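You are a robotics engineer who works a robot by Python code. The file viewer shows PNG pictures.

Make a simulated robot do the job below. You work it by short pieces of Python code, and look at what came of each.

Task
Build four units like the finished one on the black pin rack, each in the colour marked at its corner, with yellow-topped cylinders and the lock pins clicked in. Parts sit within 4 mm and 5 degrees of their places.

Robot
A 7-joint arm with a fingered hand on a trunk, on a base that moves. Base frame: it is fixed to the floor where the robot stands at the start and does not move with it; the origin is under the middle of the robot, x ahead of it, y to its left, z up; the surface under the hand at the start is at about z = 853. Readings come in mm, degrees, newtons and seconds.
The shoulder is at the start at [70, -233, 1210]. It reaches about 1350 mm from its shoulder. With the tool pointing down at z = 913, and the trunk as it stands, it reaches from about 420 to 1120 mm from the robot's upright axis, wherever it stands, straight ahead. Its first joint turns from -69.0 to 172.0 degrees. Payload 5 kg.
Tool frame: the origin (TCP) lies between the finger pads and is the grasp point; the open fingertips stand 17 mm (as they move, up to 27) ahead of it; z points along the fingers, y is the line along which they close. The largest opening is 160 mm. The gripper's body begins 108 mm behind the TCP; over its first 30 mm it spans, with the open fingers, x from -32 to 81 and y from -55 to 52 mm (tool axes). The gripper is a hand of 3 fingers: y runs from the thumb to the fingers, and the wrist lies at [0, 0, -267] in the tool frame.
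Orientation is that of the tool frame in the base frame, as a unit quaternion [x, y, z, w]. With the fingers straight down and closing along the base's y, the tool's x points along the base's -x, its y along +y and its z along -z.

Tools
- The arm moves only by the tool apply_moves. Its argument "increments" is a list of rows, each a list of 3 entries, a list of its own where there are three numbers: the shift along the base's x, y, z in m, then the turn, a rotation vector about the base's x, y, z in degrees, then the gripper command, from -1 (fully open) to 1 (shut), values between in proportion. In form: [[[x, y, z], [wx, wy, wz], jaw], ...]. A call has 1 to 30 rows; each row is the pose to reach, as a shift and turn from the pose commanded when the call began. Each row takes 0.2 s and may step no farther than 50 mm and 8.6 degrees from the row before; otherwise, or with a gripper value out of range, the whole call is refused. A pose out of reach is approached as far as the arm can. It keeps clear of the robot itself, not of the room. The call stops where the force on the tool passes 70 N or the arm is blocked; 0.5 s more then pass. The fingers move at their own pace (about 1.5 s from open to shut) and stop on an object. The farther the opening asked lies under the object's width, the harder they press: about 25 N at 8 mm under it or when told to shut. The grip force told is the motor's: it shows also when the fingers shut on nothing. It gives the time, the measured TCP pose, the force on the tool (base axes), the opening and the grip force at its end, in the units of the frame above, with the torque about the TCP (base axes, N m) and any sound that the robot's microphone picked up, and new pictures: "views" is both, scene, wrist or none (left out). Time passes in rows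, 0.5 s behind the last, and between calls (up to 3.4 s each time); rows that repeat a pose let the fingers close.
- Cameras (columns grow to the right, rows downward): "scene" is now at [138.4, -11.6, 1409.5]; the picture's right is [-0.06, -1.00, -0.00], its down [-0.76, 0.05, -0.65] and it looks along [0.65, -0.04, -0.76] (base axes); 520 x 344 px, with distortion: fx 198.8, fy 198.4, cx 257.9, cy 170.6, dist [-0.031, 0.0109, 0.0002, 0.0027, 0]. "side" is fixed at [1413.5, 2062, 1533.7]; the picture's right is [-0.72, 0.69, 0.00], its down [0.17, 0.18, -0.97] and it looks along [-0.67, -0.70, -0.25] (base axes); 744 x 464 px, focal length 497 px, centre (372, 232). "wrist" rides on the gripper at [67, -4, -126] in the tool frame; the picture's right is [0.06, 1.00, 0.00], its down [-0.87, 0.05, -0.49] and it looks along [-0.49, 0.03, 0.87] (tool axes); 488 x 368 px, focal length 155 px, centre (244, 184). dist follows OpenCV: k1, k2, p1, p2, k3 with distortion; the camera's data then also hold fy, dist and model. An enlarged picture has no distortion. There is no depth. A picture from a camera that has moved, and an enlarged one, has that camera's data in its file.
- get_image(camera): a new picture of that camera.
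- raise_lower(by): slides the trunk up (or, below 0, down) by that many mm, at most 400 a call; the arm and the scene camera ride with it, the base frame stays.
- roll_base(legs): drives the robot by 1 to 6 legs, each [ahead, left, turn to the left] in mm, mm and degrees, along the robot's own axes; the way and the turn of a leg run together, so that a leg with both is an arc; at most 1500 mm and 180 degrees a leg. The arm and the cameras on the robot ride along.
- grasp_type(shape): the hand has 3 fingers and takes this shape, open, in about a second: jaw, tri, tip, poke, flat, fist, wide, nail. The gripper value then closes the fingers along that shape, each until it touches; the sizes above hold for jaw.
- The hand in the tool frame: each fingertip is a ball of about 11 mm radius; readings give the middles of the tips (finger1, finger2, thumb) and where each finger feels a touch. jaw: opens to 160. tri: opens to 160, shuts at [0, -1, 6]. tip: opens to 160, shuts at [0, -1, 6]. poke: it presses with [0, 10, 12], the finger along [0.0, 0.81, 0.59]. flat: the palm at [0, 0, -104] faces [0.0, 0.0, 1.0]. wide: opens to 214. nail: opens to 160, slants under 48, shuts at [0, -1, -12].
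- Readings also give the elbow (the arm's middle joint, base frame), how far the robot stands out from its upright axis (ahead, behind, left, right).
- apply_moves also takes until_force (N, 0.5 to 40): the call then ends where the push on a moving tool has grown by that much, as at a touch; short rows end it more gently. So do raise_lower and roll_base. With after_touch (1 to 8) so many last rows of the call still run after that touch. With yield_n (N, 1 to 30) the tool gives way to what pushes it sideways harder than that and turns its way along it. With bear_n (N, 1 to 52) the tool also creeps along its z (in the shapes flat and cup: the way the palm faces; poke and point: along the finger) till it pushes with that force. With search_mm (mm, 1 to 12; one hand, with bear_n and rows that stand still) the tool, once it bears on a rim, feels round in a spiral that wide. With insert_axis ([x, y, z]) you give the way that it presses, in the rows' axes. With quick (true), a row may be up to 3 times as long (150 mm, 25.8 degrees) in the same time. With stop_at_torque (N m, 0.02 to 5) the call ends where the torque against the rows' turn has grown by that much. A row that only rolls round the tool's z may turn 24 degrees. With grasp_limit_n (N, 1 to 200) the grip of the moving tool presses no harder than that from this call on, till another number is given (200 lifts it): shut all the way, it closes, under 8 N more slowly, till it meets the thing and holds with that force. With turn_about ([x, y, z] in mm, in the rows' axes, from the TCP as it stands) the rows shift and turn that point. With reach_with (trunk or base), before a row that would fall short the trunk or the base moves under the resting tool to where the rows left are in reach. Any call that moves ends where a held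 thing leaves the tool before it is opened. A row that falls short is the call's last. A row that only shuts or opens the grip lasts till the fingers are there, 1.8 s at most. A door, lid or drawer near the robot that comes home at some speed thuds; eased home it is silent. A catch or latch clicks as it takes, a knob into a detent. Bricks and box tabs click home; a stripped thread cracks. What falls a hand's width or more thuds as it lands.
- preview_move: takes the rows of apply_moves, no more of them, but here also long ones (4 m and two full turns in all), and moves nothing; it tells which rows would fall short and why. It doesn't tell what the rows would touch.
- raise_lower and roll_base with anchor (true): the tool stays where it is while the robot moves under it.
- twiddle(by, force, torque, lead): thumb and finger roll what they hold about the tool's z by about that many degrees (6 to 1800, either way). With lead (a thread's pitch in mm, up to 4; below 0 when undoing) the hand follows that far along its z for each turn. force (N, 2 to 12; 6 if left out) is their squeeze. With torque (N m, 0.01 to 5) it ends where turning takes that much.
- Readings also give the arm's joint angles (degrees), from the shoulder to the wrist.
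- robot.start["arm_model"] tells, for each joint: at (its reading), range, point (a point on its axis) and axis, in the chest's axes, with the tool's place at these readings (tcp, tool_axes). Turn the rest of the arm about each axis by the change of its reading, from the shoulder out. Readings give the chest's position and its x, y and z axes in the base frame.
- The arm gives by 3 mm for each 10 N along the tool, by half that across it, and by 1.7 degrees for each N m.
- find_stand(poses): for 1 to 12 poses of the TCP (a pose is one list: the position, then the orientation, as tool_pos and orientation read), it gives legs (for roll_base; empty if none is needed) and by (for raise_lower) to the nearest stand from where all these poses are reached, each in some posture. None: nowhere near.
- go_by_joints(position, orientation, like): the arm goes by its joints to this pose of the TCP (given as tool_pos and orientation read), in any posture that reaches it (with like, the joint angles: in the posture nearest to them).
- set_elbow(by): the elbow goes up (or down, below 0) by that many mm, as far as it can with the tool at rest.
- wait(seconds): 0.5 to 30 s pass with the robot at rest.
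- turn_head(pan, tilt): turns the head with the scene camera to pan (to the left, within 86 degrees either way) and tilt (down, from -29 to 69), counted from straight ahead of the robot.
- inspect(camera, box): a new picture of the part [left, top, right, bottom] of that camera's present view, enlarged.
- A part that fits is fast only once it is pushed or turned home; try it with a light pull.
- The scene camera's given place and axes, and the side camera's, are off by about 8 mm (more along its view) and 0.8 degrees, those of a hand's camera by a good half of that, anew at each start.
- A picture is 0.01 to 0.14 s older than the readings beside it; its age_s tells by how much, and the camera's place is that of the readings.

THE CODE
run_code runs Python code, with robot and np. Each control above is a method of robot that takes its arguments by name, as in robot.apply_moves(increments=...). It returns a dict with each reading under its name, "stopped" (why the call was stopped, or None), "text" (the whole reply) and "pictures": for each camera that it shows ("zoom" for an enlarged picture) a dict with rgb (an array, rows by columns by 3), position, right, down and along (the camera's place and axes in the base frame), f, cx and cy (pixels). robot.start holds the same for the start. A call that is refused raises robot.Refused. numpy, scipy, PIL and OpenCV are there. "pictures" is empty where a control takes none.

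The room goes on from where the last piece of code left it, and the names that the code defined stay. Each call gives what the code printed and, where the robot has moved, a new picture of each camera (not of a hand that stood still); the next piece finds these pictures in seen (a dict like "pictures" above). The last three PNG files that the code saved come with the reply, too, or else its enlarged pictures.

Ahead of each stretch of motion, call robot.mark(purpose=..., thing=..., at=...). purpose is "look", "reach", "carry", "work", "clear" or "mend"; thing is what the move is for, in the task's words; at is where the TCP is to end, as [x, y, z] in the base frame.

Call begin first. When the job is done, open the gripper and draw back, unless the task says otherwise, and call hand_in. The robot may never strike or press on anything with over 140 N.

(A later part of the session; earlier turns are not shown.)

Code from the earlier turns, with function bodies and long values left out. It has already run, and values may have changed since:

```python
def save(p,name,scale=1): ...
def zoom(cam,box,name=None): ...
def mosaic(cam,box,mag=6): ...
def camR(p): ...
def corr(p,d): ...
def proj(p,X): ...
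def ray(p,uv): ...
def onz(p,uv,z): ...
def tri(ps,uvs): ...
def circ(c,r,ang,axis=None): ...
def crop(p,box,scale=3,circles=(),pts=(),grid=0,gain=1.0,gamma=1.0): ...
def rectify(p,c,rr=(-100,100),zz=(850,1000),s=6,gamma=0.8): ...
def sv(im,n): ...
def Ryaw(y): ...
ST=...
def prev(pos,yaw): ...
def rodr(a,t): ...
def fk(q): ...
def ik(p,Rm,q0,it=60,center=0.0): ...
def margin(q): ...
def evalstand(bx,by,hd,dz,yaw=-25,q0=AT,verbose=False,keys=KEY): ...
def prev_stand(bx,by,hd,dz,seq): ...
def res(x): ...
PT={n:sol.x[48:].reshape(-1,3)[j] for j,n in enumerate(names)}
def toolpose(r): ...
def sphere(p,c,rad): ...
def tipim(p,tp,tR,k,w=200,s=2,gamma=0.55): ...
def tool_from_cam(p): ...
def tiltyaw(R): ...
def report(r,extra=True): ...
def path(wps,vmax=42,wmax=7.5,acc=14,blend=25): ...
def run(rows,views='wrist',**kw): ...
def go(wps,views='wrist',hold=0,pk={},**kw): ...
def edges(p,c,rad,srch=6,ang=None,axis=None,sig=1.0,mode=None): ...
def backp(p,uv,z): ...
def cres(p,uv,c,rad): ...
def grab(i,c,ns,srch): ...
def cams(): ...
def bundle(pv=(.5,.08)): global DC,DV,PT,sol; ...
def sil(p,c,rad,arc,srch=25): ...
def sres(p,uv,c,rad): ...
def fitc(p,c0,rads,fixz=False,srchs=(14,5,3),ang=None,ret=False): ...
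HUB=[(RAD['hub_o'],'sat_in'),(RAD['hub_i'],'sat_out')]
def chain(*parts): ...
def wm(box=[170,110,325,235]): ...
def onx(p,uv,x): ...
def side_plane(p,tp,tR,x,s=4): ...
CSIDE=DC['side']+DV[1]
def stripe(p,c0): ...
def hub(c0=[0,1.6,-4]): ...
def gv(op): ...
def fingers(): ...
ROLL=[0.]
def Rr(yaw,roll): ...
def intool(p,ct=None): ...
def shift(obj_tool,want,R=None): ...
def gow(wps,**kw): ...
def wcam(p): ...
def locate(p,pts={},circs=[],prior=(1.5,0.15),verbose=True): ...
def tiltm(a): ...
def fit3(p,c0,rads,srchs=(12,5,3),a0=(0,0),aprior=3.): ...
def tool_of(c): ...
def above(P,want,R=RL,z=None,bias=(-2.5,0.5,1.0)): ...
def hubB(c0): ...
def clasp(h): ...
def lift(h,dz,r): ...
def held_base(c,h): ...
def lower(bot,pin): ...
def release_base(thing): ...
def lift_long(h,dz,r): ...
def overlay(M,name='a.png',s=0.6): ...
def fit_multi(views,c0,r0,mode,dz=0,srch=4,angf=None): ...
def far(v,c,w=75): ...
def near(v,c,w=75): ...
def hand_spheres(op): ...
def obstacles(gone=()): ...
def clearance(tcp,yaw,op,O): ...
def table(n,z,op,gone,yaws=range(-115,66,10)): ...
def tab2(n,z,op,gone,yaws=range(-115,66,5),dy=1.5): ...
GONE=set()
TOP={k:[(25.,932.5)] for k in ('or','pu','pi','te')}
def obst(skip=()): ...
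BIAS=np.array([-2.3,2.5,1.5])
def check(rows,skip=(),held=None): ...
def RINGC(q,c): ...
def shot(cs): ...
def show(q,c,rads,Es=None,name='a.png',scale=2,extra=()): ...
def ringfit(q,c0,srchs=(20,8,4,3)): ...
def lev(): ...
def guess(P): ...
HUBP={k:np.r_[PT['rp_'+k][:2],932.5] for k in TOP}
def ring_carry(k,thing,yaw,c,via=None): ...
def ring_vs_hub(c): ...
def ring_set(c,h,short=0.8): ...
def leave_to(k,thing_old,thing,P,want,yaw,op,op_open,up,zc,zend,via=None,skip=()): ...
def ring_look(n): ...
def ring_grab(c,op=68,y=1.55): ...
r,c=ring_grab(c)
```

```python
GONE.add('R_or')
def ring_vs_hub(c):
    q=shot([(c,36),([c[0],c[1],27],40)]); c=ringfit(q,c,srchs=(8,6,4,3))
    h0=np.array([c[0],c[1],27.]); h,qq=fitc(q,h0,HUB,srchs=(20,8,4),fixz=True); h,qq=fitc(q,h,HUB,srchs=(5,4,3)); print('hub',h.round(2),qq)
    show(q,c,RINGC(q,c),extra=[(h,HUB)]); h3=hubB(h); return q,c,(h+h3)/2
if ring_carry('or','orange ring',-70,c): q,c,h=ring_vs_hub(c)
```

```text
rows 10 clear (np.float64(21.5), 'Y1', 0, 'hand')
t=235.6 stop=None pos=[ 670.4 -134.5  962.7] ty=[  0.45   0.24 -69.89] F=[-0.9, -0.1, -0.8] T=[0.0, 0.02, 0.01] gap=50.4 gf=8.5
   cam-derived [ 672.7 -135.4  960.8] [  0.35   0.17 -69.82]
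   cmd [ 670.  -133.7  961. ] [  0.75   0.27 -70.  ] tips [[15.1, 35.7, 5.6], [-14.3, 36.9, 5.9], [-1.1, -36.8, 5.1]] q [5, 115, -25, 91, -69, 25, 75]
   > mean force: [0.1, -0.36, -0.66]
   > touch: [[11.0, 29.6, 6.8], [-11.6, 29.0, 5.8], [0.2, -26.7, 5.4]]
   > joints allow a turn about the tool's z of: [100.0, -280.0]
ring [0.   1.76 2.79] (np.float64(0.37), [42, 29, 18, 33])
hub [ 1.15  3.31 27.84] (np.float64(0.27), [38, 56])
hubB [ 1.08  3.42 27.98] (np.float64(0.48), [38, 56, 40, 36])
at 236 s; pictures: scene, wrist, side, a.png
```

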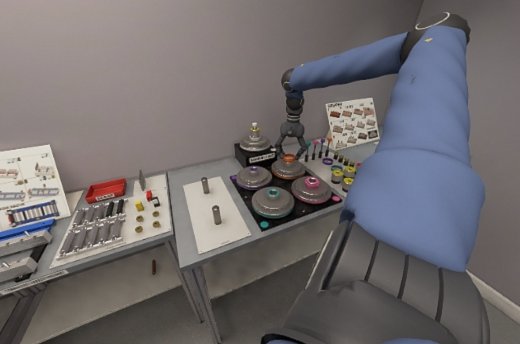

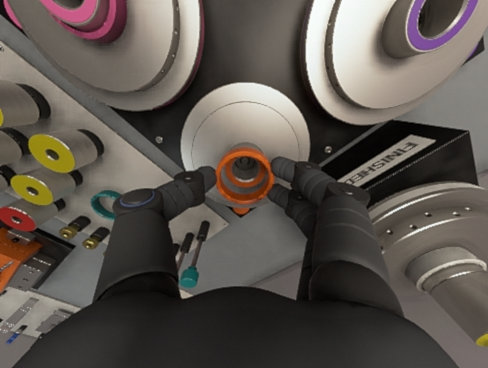

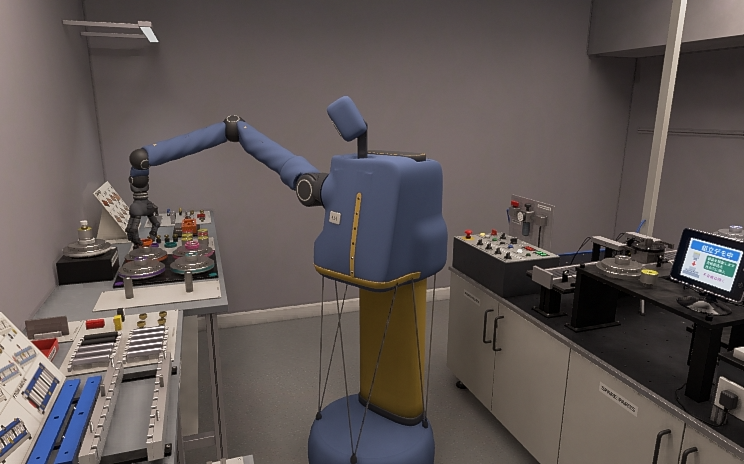

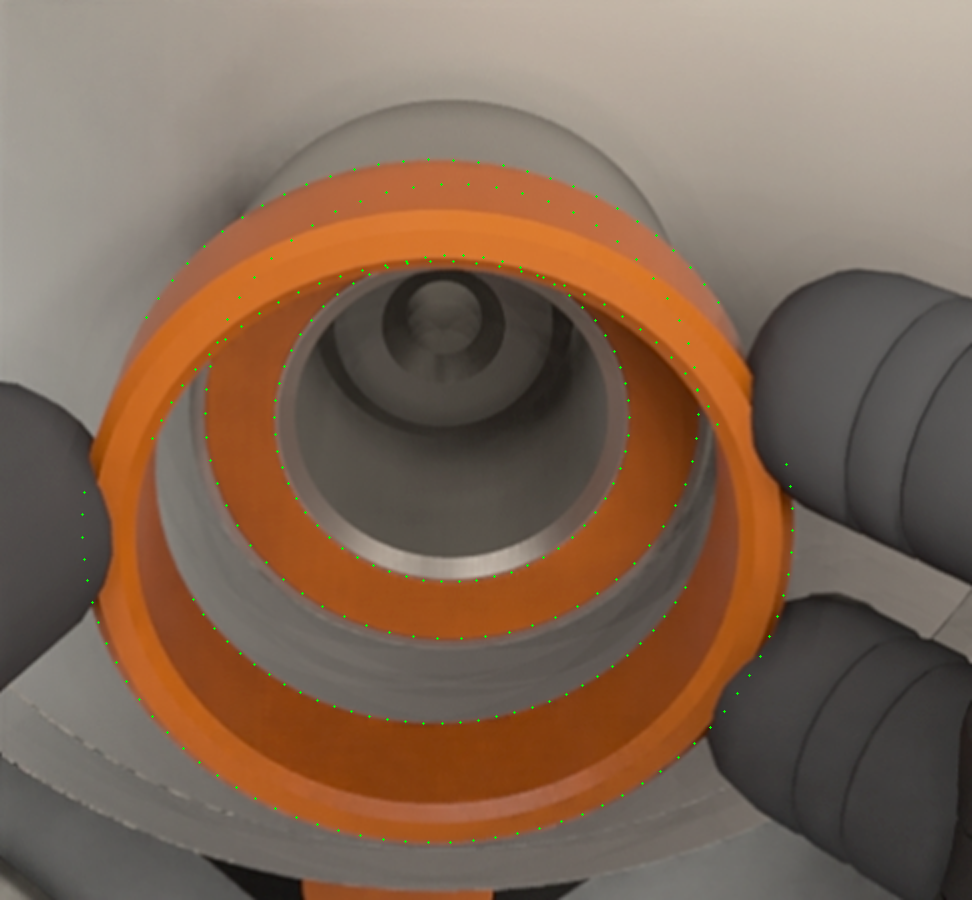

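```python
r=ring_set(c,h,short=1.2)
def ring_after(c):
    q=shot([(c,40)]); c=ringfit(q,c,srchs=(8,6,4,3)); h,qq=fitc(q,c-[0,0,7],HUB,srchs=(14,6,3)); print('hub',h.round(2),qq); show(q,c,RINGC(q,c),extra=[(h,HUB)]); return c,h
c,h=ring_after(c)
```

```text
t=237.9 stop=None pos=[ 672.  -132.2  929.6] ty=[  0.45   0.24 -69.89] F=[-1.4, 0.6, -1.0] T=[-0.01, 0.0, -0.03] gap=49.9 gf=8.4
   cam-derived [ 674.  -131.6  929.4] [  0.35   0.16 -69.8 ]
   cmd [ 671.1 -132.1  928.5] [  0.75   0.27 -70.  ] tips [[15.1, 35.7, 5.6], [-14.3, 36.9, 5.9], [-1.1, -36.8, 5.1]] q [4, 113, -25, 92, -68, 23, 76]
   > touch: [[11.4, 28.4, 6.4], [-11.1, 28.9, 5.3], [-0.4, -27.2, 6.0]]
   > joints allow a turn about the tool's z of: [100.0, -280.0]
z0 951.3 zf 928.5
ring [0.12 1.62 3.15] (np.float64(1.04), [36, 29, 25, 2])
hub [-0.24  1.02 -4.07] (np.float64(0.25), [60, 60])
at 238 s; pictures: scene, wrist, side, a.png
```

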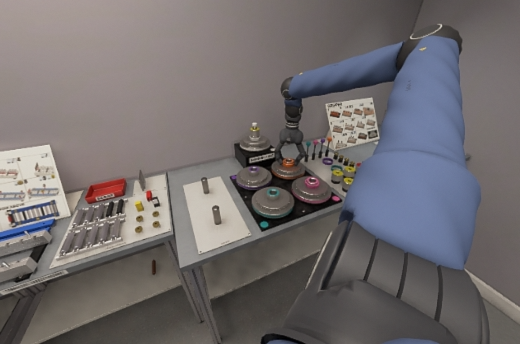

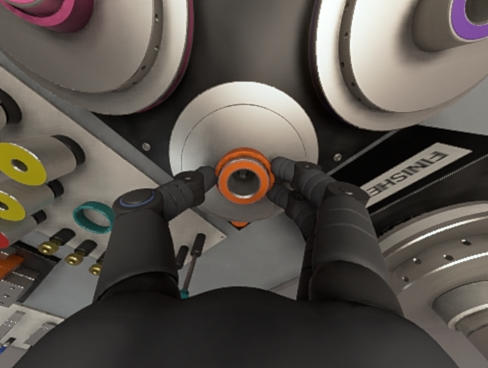

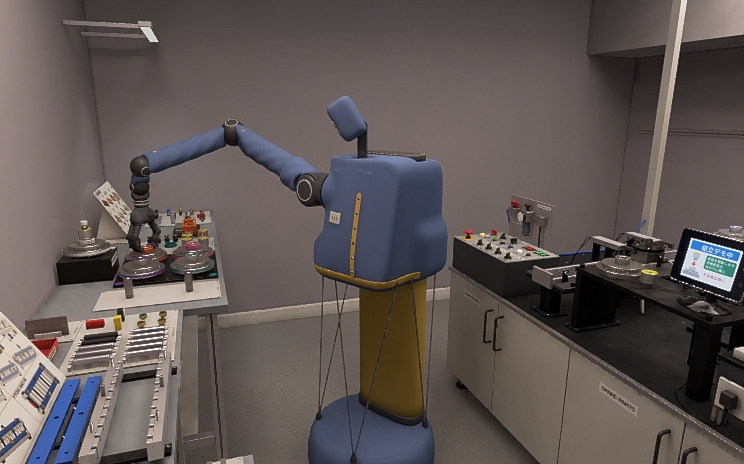

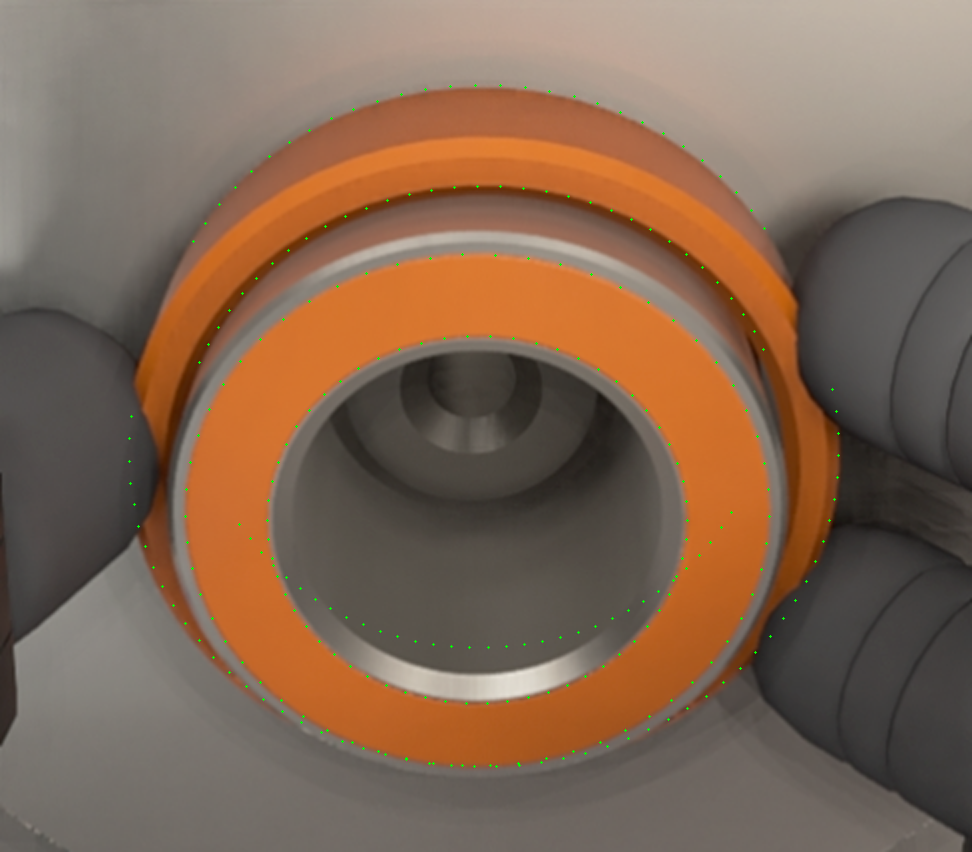

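```python
TOP['or'].append((29.8,924.))
if leave_to('or','orange ring','teal ring',PT['R_te'],[0,1.45,30],-60,68,68,30,972,960,skip=('rp_or',)): c=ring_look('R_te')
```

```text
rows 16 clear (np.float64(18.0), 'R_te', 15, 'hand')
t=239.0 stop=None pos=[ 672.6 -131.1  930.2] ty=[  0.45   0.24 -69.89] F=[0.2, -0.3, 0.2] T=[0.01, 0.0, -0.01] gap=67.4 gf=0.1
   cmd [ 671.1 -132.1  928.5] [  0.75   0.27 -70.  ] tips [[14.1, 43.9, 6.2], [-15.1, 43.5, 5.4], [0.0, -46.1, 4.5]] q [4, 113, -25, 92, -68, 22, 76]
   > mean force: [-0.13, -0.47, -0.04]
   > joints allow a turn about the tool's z of: [100.0, -280.0]
t=242.1 stop=None pos=[ 486.8 -327.2  902.1] ty=[  0.29   0.5  -60.  ] F=[0.1, 0.6, -0.6] T=[0.0, -0.02, 0.0] gap=67.4 gf=0.0
   cam-derived [ 487.1 -326.8  901.9] [  0.29   0.43 -59.93]
   cmd [ 485.1 -326.8  901.2] [  0.69   0.4  -60.  ] tips [[14.1, 43.9, 6.2], [-15.1, 43.5, 5.4], [0.0, -46.1, 4.5]] q [18, 118, -59, 79, -56, 33, 47]
   > mean force: [0.17, -0.44, 0.06]
   > joints allow a turn about the tool's z of: [140.0, -290.0]
ring [ 0.16  1.74 29.78] (np.float64(0.28), [53, 15, 33, 33])
at 242 s; pictures: scene, wrist, side, a.png
```

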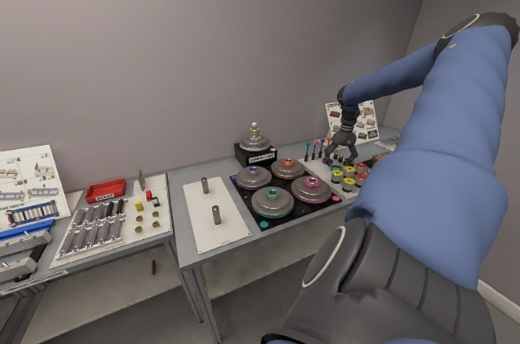

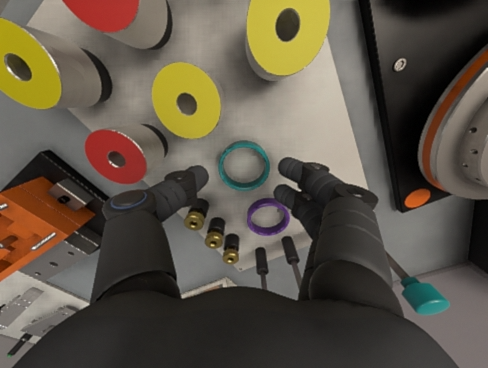

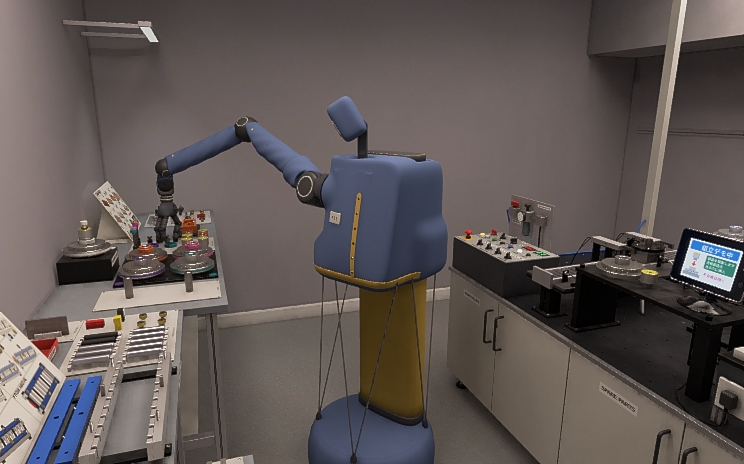

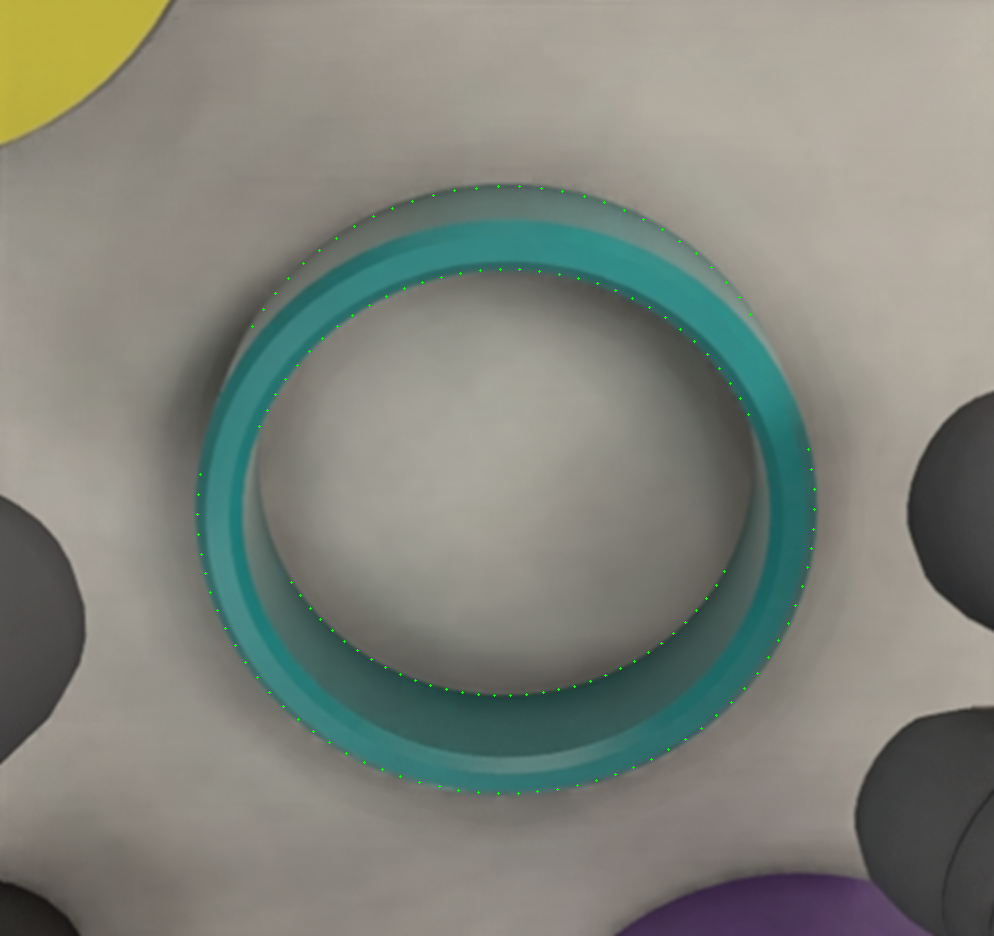

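```python
r,c=ring_grab(c)
print([k for k in r.keys()])
if 48<r['finger_gap']<55 and abs(c[2]-3)<1.5:
    GONE.add('R_te')
    if ring_carry('te','teal ring',-60,c): q,c,h=ring_vs_hub(c)
```

```text
t=244.2 stop=None pos=[ 486.  -327.4  876.2] ty=[  0.29   0.5  -60.  ] F=[0.6, -0.1, 0.2] T=[-0.02, 0.0, 0.01] gap=51.6 gf=8.0
   cam-derived [ 487.2 -328.   876.2] [  0.25   0.29 -60.02]
   cmd [ 485.4 -326.9  874.8] [  0.69   0.4  -60.  ] tips [[14.8, 36.1, 6.4], [-14.9, 36.7, 7.1], [0.1, -36.9, 5.8]] q [19, 116, -60, 79, -55, 31, 47]
   > mean force: [-0.02, 0.05, 0.52]
   > touch: [[11.4, 28.2, 6.5], [-12.9, 28.9, 6.3], [-1.9, -28.1, 5.6]]
   > joints allow a turn about the tool's z of: [140.0, -290.0]
ring [0.02 1.7  4.  ] (np.float64(0.27), [39, 15, 31, 33])
['stopped', 'text', 'clock', 'tool_pos', 'orientation', 'force', 'mean force', 'torque', 'finger_gap', 'grasp_force', 'shape', 'fingertips', 'touch', 'joint angles', 'elbow', "joints allow a turn about the tool's z of", 'trunk travel left (down, up)', 'robot x, y, heading', 'stands out', 'chest position', 'chest axes', 'head pan, tilt', 'pictures']
rows 17 clear (np.float64(19.8), 'Y2', 0, 'hand')
t=248.3 stop=None pos=[575.8 122.8 963.2] ty=[  0.33   0.34 -60.  ] F=[-0.5, 0.1, -0.1] T=[-0.02, -0.02, 0.05] gap=51.1 gf=7.9
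   cam-derived [578.7 121.4 962.8] [  0.27   0.38 -59.88]
   cmd [576.  123.2 961. ] [  0.69   0.4  -60.  ] tips [[14.8, 36.1, 6.4], [-14.9, 36.7, 7.1], [0.1, -36.9, 5.8]] q [19, 118, -26, 129, -68, 18, 97]
   > mean force: [0.1, -0.1, -0.24]
   > touch: [[11.5, 27.2, 5.9], [-13.2, 28.7, 5.4], [-1.8, -28.2, 5.0]]
   > joints allow a turn about the tool's z of: [70.0, -270.0]
ring [0.02 1.48 3.88] (np.float64(0.48), [40, 29, 32, 33])
hub [ 0.82  3.89 28.86] (np.float64(0.22), [39, 60])
hubB [ 0.58  3.96 29.22] (np.float64(0.46), [39, 60, 46, 32])
at 248 s; pictures: scene, wrist, side, a.png
```

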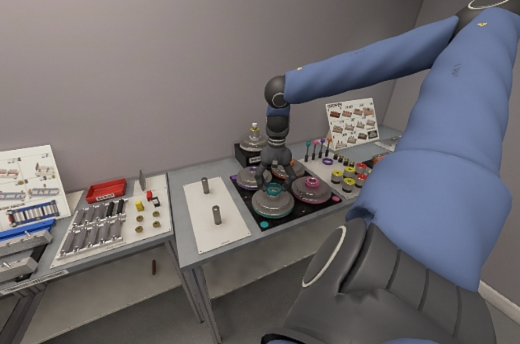

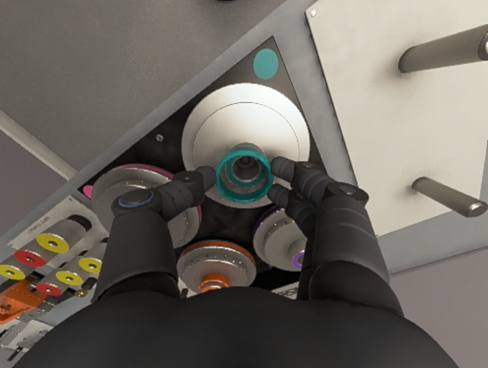

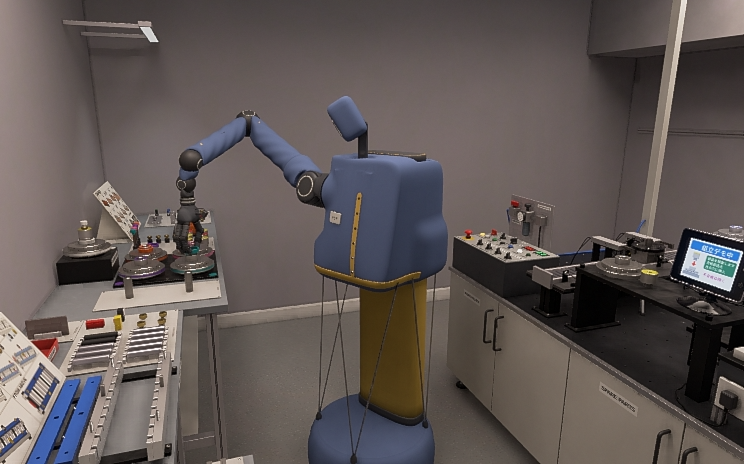

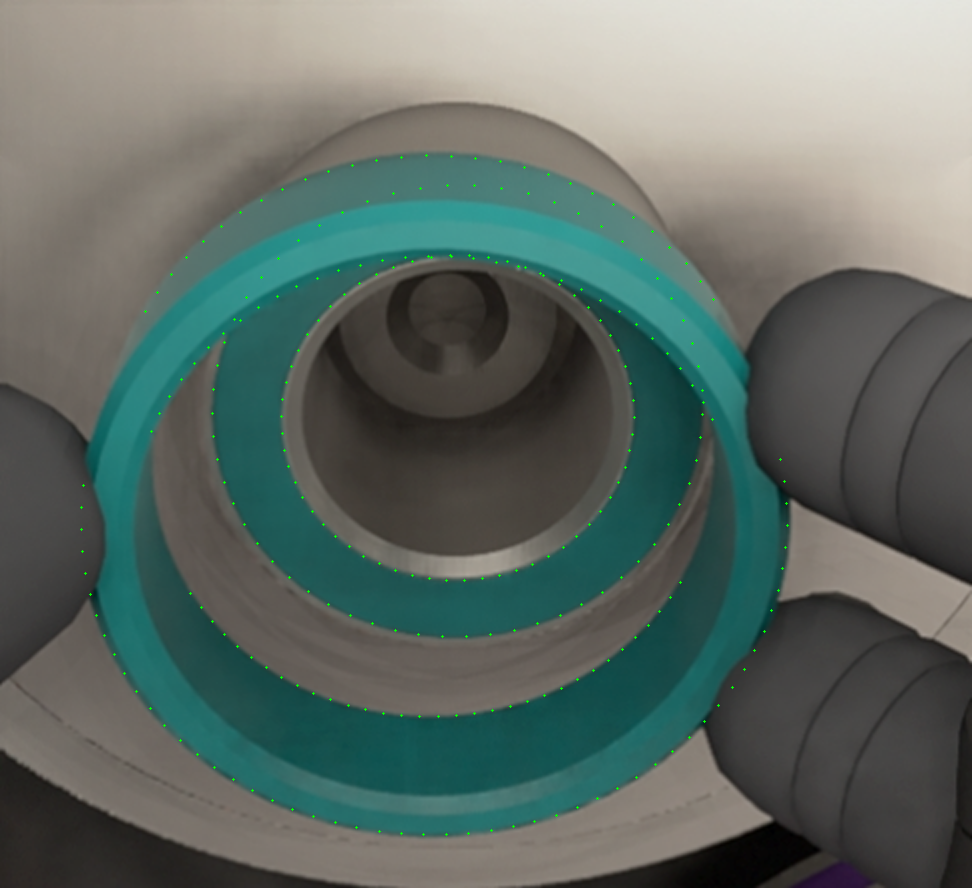

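```python
r=ring_set(c,h,short=1.0)
c,h=ring_after(c)
g=tuple(GONE)
tab2('Y1',900,59,g); tab2('Y2',900,59,g+('Y1',)); tab2('Y3',900,59,g+('Y1','Y2')); tab2('Y4',900,59,g+('Y1','Y2','Y3'))
```

```text
t=251.0 stop=stopped in row 9: the force on the tool changed by as much as was asked; the commanded pose now lies on the row's line, as far along as the tool got pos=[578.8 125.  929.6] ty=[  0.39   0.44 -60.  ] F=[-0.5, -0.2, 0.8] T=[0.02, -0.02, -0.03] gap=51.2 gf=8.2
   cam-derived [581.1 124.2 928.3] [  0.38   0.44 -59.98]
   cmd [578.8 125.  929.6] [  0.39   0.44 -60.  ] tips [[14.6, 35.1, 6.1], [-14.9, 35.9, 7.1], [-0.7, -37.6, 4.5]] q [18, 116, -28, 129, -67, 14, 98]
   > touch: [[11.8, 27.5, 6.0], [-12.8, 27.2, 6.1], [-1.7, -28.6, 4.7]]
   > joints allow a turn about the tool's z of: [70.0, -270.0]
   > stopped in row 9: the force on the tool changed by as much as was asked; the commanded pose now lies on the row's line, as far along as the tool got
z0 951.2 zf 928.2
ring [0.03 0.92 3.76] (np.float64(0.47), [33, 22, 25, 3])
hub [ 0.22  0.44 -4.29] (np.float64(0.25), [60, 60])
Y1 ('R_or', 'R_te', 'R_pi') -90:-1(Y3) -85:2(Y3) -80:6(Y3) -75:10(Y3) -70:14(Y3) -65:14(Y2) -60:10(Y2) -55:6(Y2) -50:3(Y2) -45:-0(Y2) -40:-3(Y2) -10:-3(Y2) -5:-0(Y2) 0:3(Y2) 5:6(Y2) 10:9(Y3) 15:5(Y3) 20:0(Y3) 25:-4(Y3)
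Y2 ('R_or', 'R_te', 'R_pi', 'Y1') -90:-1(R2) -85:2(R2) -80:6(R2) -75:10(R2) -70:14(R2) -65:14(R1) -60:10(R1) -55:6(R1) -50:3(R1) -45:-0(R1) -40:-3(R1) -10:-3(R1) -5:-0(R1) 0:3(R1) 5:6(R1) 10:9(R2) 15:5(R2) 20:0(R2) 25:-4(R2)
Y3 ('R_or', 'R_te', 'R_pi', 'Y1', 'Y2') -115:16(Y1) -110:15(Y1) -105:14(Y1) -100:14(Y1) -95:13(Y1) -90:14(Y1) -85:14(Y1) -80:15(Y1) -75:17(Y1) -70:18(R2) -65:14(R2) -60:10(R2) -55:6(R2) -50:3(R2) -45:-0(R2) -40:-3(R2) -10:-3(R2) -5:-0(R2) 0:3(R2) 5:6(R2) 10:10(R2) 15:14(R2) 20:18(R2) 25:22(R2) 30:24(Y1) 35:21(Y1) 40:19(Y1) 45:17(Y1) 50:16(Y1) 55:15(Y1) 60:15(Y1) 65:15(Y1)
Y4 ('R_or', 'R_te', 'R_pi', 'Y1', 'Y2', 'Y3') -75:-4(R1) -70:0(R1) -65:-0(R2) -60:-4(R2) 10:-4(R2) 15:-0(R2) 20:4(R2) 25:8(R2) 30:6(R1) 35:2(R1) 40:-1(R1)
at 251 s; pictures: scene, wrist, side, a.png
```

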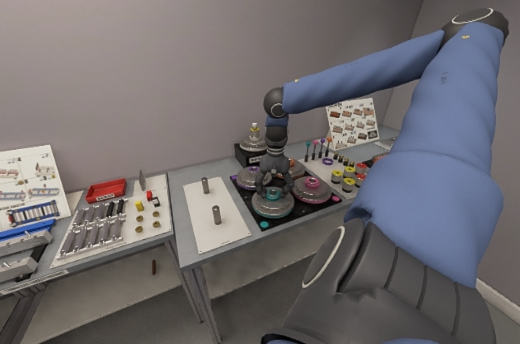

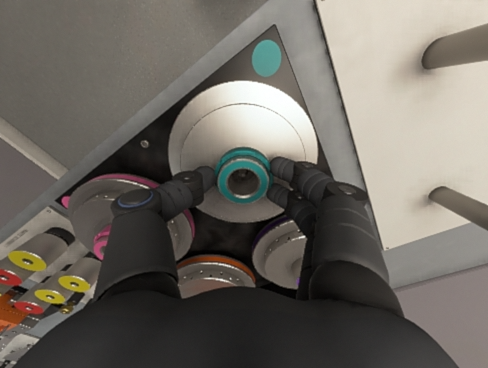

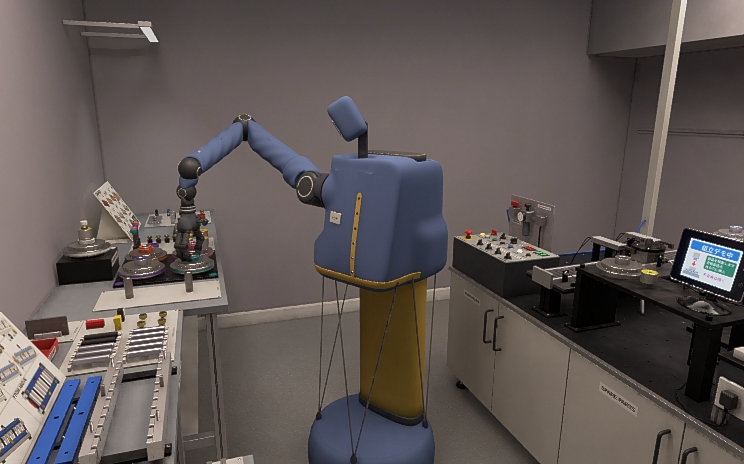

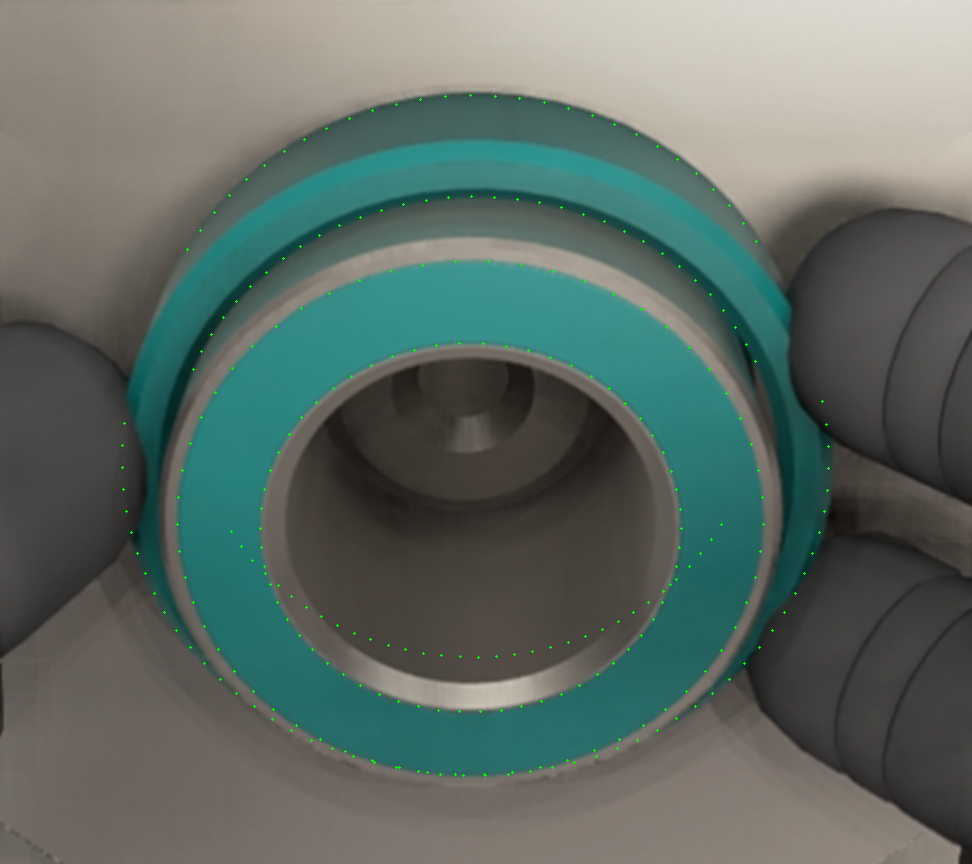

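```python
TOP['te'].append((29.8,924.))
CYL=[(24.58,'sat_in'),(7.57,'sat_out')]
def cyl_fit(c0,srchs=(22,8,4,3),q=None):
    if q is None: q=shot([(c0,34)])
    c,_=fitc(q,c0,CYL,fixz=True,srchs=srchs[:2]); c,qq=fitc(q,c,CYL,srchs=srchs[1:]); print('cyl',c.round(2),qq); show(q,c,CYL); return c
if leave_to('te','teal ring','yellow-topped cylinder',PT['Y1'],[0,1.65,26],-67,59,66,30,975,972,skip=('rp_te',)): c=cyl_fit(guess(PT['Y1']))
```

```text
rows 17 clear (np.float64(15.0), 'Y1', 14, 'hand')
t=252.2 stop=None pos=[579.7 124.3 928.6] ty=[  0.33   0.34 -60.  ] F=[-0.5, 0.3, -0.2] T=[0.0, 0.0, 0.04] gap=65.5 gf=0.0
   cmd [578.8 125.  929.6] [  0.69   0.4  -60.  ] tips [[16.0, 42.9, 5.1], [-14.9, 42.7, 7.4], [-0.2, -45.3, 4.9]] q [18, 116, -28, 129, -67, 14, 98]
   > mean force: [-0.36, 0.16, 0.62]
   > joints allow a turn about the tool's z of: [70.0, -270.0]
t=255.7 stop=None pos=[ 442.9 -220.1  934.4] ty=[  0.32   0.48 -66.84] F=[-0.4, 0.7, 0.6] T=[0.0, -0.01, 0.01] gap=60.0 gf=0.1
   cam-derived [ 444.8 -221.   932.8] [  0.26   0.37 -66.65]
   cmd [ 445.8 -220.6  934.9] [  0.74   0.31 -67.  ] tips [[14.8, 39.2, 5.5], [-15.0, 40.2, 7.2], [-0.1, -42.0, 4.2]] q [30, 126, -64, 99, -57, 26, 62]
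   > mean force: [-0.25, 0.17, -0.15]
   > joints allow a turn about the tool's z of: [120.0, -280.0]
cyl [-1.82  5.2  24.41] (np.float64(0.24), [60, 60])
at 256 s; pictures: scene, wrist, side, a.png
```

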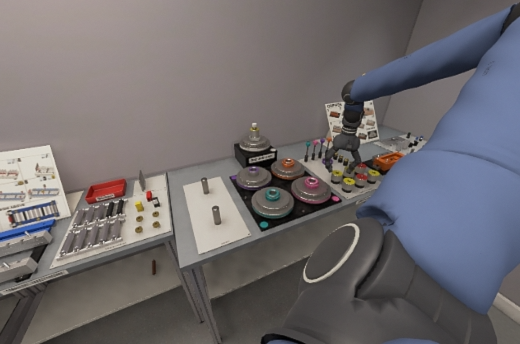

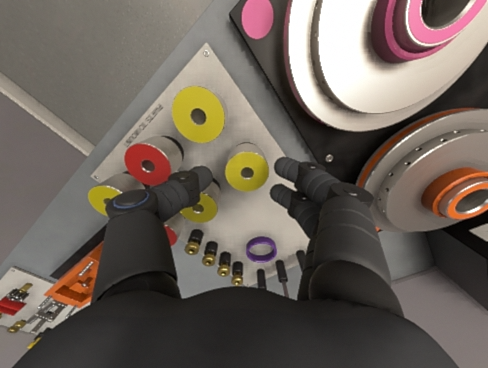

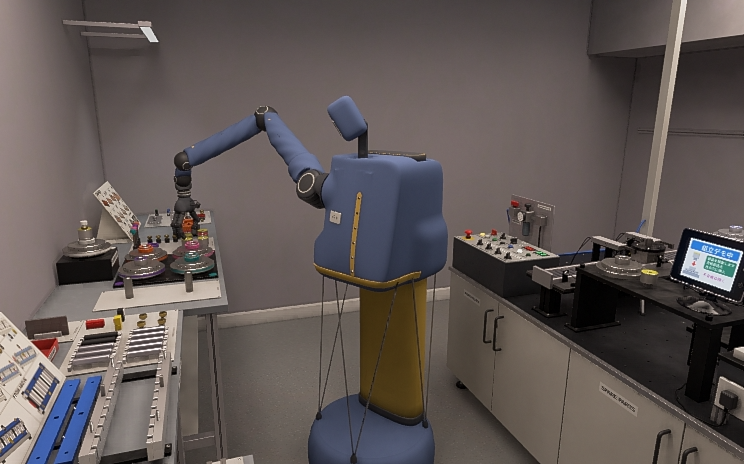

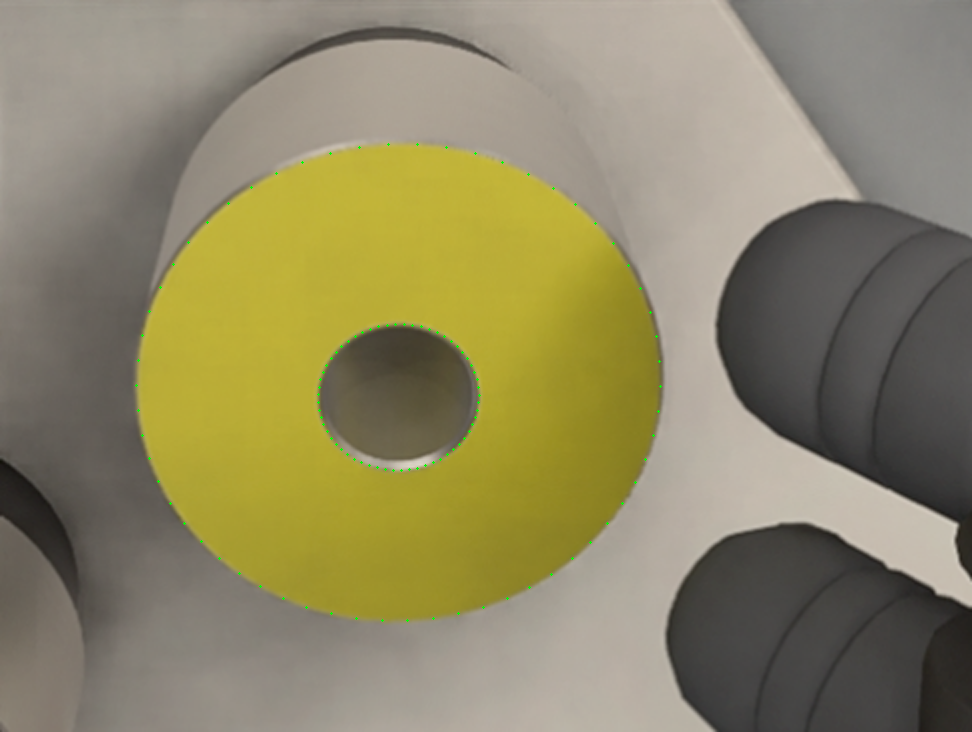

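```python
c=cyl_fit(c)
def cyl_down(c,op=59):
    d=shift(c,[0.1,1.65,-6.5]); P=ST['pos']+d; Rc=ST['R']; p0=ST['pos']
    r=run(chain([([P[0],P[1],p0[2]-7],Rc,op,8),(P,Rc,op,10)],('hold',1)))
    return cyl_fit([0.1,1.65,-6.5])
c=cyl_down(c)
```

```text
cyl [-1.82  5.19 24.46] (np.float64(0.23), [60, 60])
t=256.8 stop=None pos=[ 450.1 -221.6  902.8] ty=[  0.22   0.54 -66.74] F=[0.0, 0.1, 0.8] T=[0.03, 0.02, 0.01] gap=60.0 gf=0.0
   cam-derived [ 452.8 -221.5  902.4] [  0.16   0.4  -66.71]
   cmd [ 449.8 -221.   904. ] [  0.74   0.31 -67.  ] tips [[14.8, 39.2, 5.5], [-15.0, 40.2, 7.2], [-0.1, -42.0, 4.2]] q [30, 124, -65, 98, -56, 25, 62]
   > joints allow a turn about the tool's z of: [120.0, -280.0]
cyl [ 1.95 -1.36 -6.11] (np.float64(0.24), [60, 60])
at 257 s; pictures: scene, wrist, side, a.png
```

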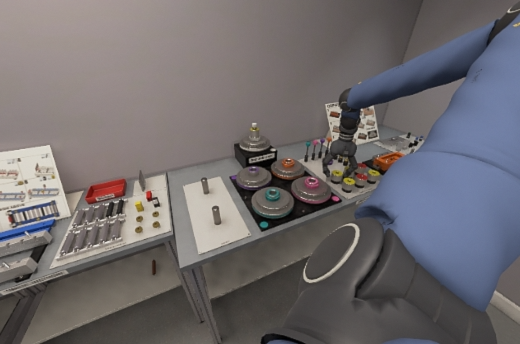

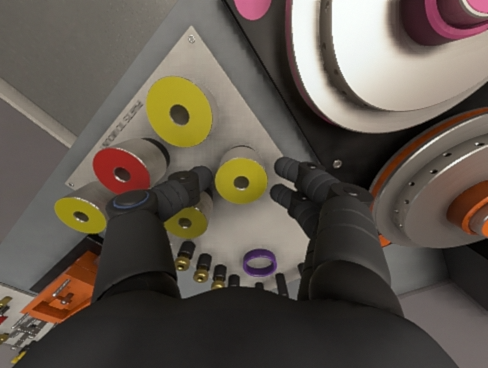

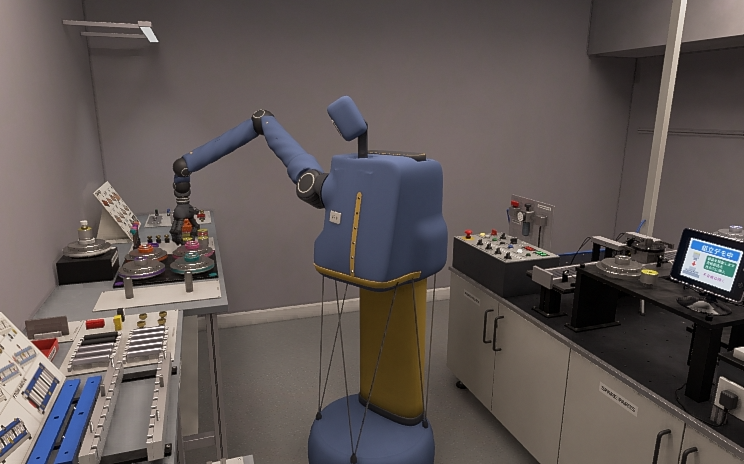

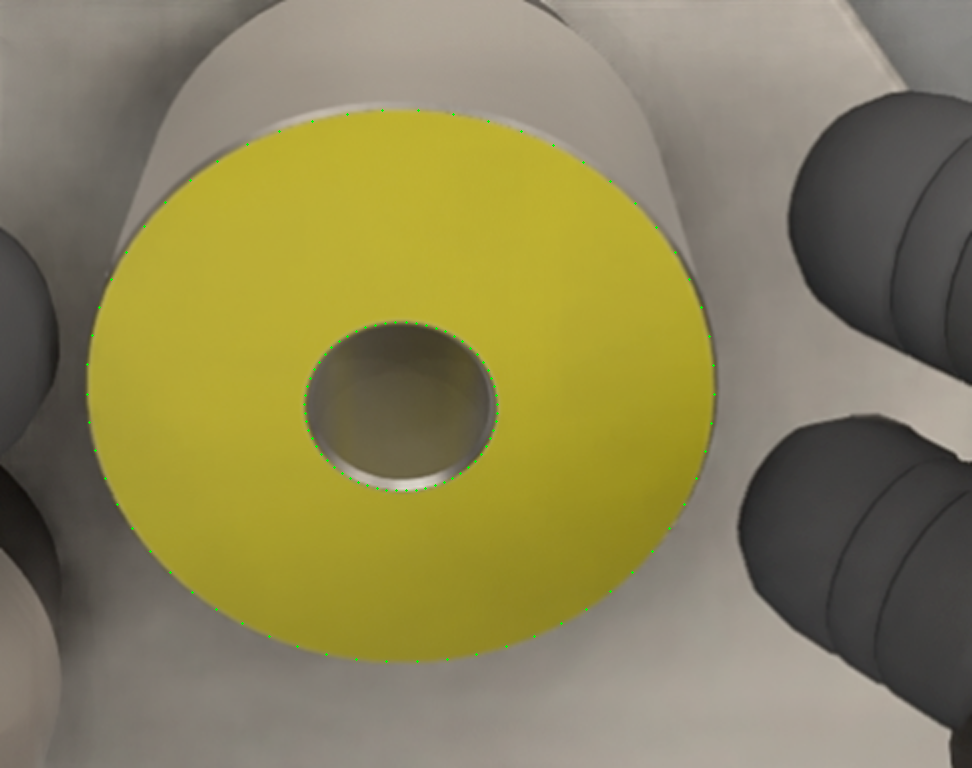

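```python
def cyl_close(c,op=59):
    d=shift(c,[0.1,1.65,c[2]]); Rc=ST['R']
    rows=chain([(ST['pos']+d,Rc,op)],('grip',30)) if np.linalg.norm(d)>0.6 else chain(('grip',30))
    r=run(rows,grasp_limit_n=20); return r,cyl_fit([0.1,1.65,c[2]])
r,c=cyl_close(c)
```

```text
t=258.5 stop=None pos=[ 447.  -219.9  904.5] ty=[  0.16   0.45 -66.84] F=[0.0, 0.4, -0.1] T=[0.01, 0.05, -0.01] gap=41.1 gf=20.1
   cam-derived [ 449.  -220.7  902.7] [  0.28   0.45 -66.69]
   cmd [ 446.3 -220.4  904. ] [  0.74   0.31 -67.  ] tips [[14.7, 30.1, 5.9], [-15.1, 30.3, 6.0], [0.5, -31.3, 5.1]] q [30, 124, -66, 98, -55, 25, 62]
   > touch: [[10.8, 22.7, 5.5], [-12.2, 23.8, 5.8], [1.4, -23.6, 5.6]]
   > joints allow a turn about the tool's z of: [120.0, -280.0]
cyl [-0.19  1.72 -5.81] (np.float64(0.25), [60, 60])
at 259 s; pictures: scene, wrist, side, a.png
```

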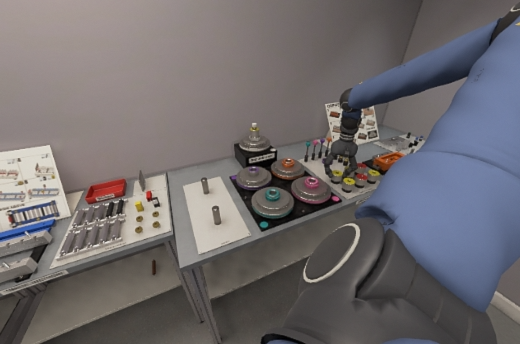

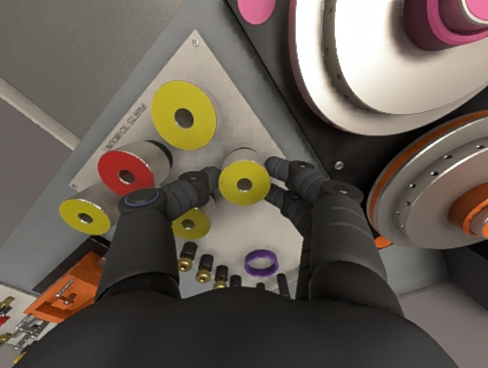

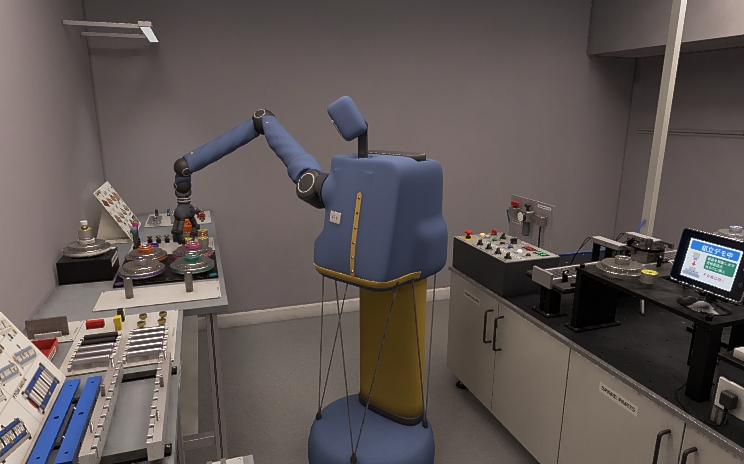

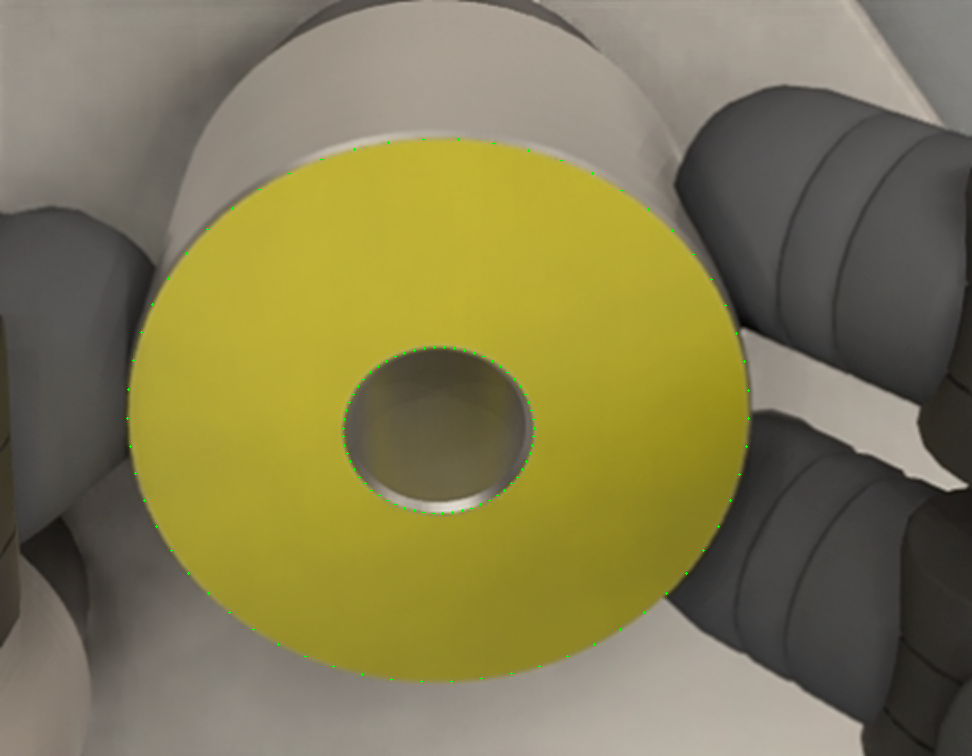

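```python
GONE.add('Y1')
def carry(k,thing,yaw,c,Ptop,hz,up,zc,gop,held,zend,skip=(),vup=14,vdn=10,via=None,nskip=3):
    R=Rr(yaw,ROLL[0]); H=above(Ptop,[c[0],c[1],hz],R=Ryaw(yaw),bias=BIAS); p0=ST['pos'].copy()
    u=(H-p0)[:2]; u/=np.linalg.norm(u)
    wps=[(p0+[0,0,up*0.45],ST['R'],gop,vup),(p0+[0,0,up],ST['R'],gop,25),(np.r_[p0[:2]+u*50,zc],ST['R'],gop)]+([] if via is None else [(via,R,gop)])+[(np.r_[H[:2]-u*25,zc],R,gop),(np.r_[H[:2],max(zc-8,H[2]+8)],R,gop,16),(H,R,gop,vdn)]
    rows=path(wps); rows+=[rows[-1]]*2
    if check(rows[nskip:],skip=('u_'+k,)+tuple(skip),held=held)>3:
        robot.mark(purpose='carry',thing=thing,at=[H[0],H[1],zend]); run(rows); return True
if carry('te','yellow-topped cylinder',-67,c,HUBP['te'],56,55,1003,30,(25,48,42),938.,skip=('Y1',)):
    q=shot([([0,1.7,-6],34),([0,1.7,95],92)]); c=cyl_fit(c,q=q)
    s=corr(mosaic('side',[160,225,215,285]),CSIDE); sv(rectify(s,PT['rp_te'],rr=(-70,70),zz=(890,1030),s=7),'b.png')
```

```text
rows 15 clear (np.float64(21.0), 'u_pi', 4, 'part')
t=262.2 stop=None pos=[574.8 123.9 990.2] ty=[  0.47   0.51 -66.84] F=[0.1, 0.5, -1.7] T=[0.0, 0.01, 0.03] gap=40.2 gf=20.1
   cam-derived [578.4 122.8 990.9] [  0.47   0.34 -66.73]
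   cmd [575.8 123.6 990. ] [  0.74   0.31 -67.  ] tips [[14.7, 30.1, 5.9], [-15.1, 30.3, 6.0], [-0.1, -31.1, 4.4]] q [19, 121, -24, 129, -69, 20, 104]
   > mean force: [0.11, -0.19, -2.63]
   > touch: [[12.1, 22.9, 5.1], [-13.3, 24.7, 5.6], [1.8, -22.8, 4.2]]
   > joints allow a turn about the tool's z of: [70.0, -280.0]
cyl [ 0.02  1.92 -5.98] (np.float64(0.26), [60, 60])
at 262 s; pictures: scene, wrist, side, a.png, b.png
```

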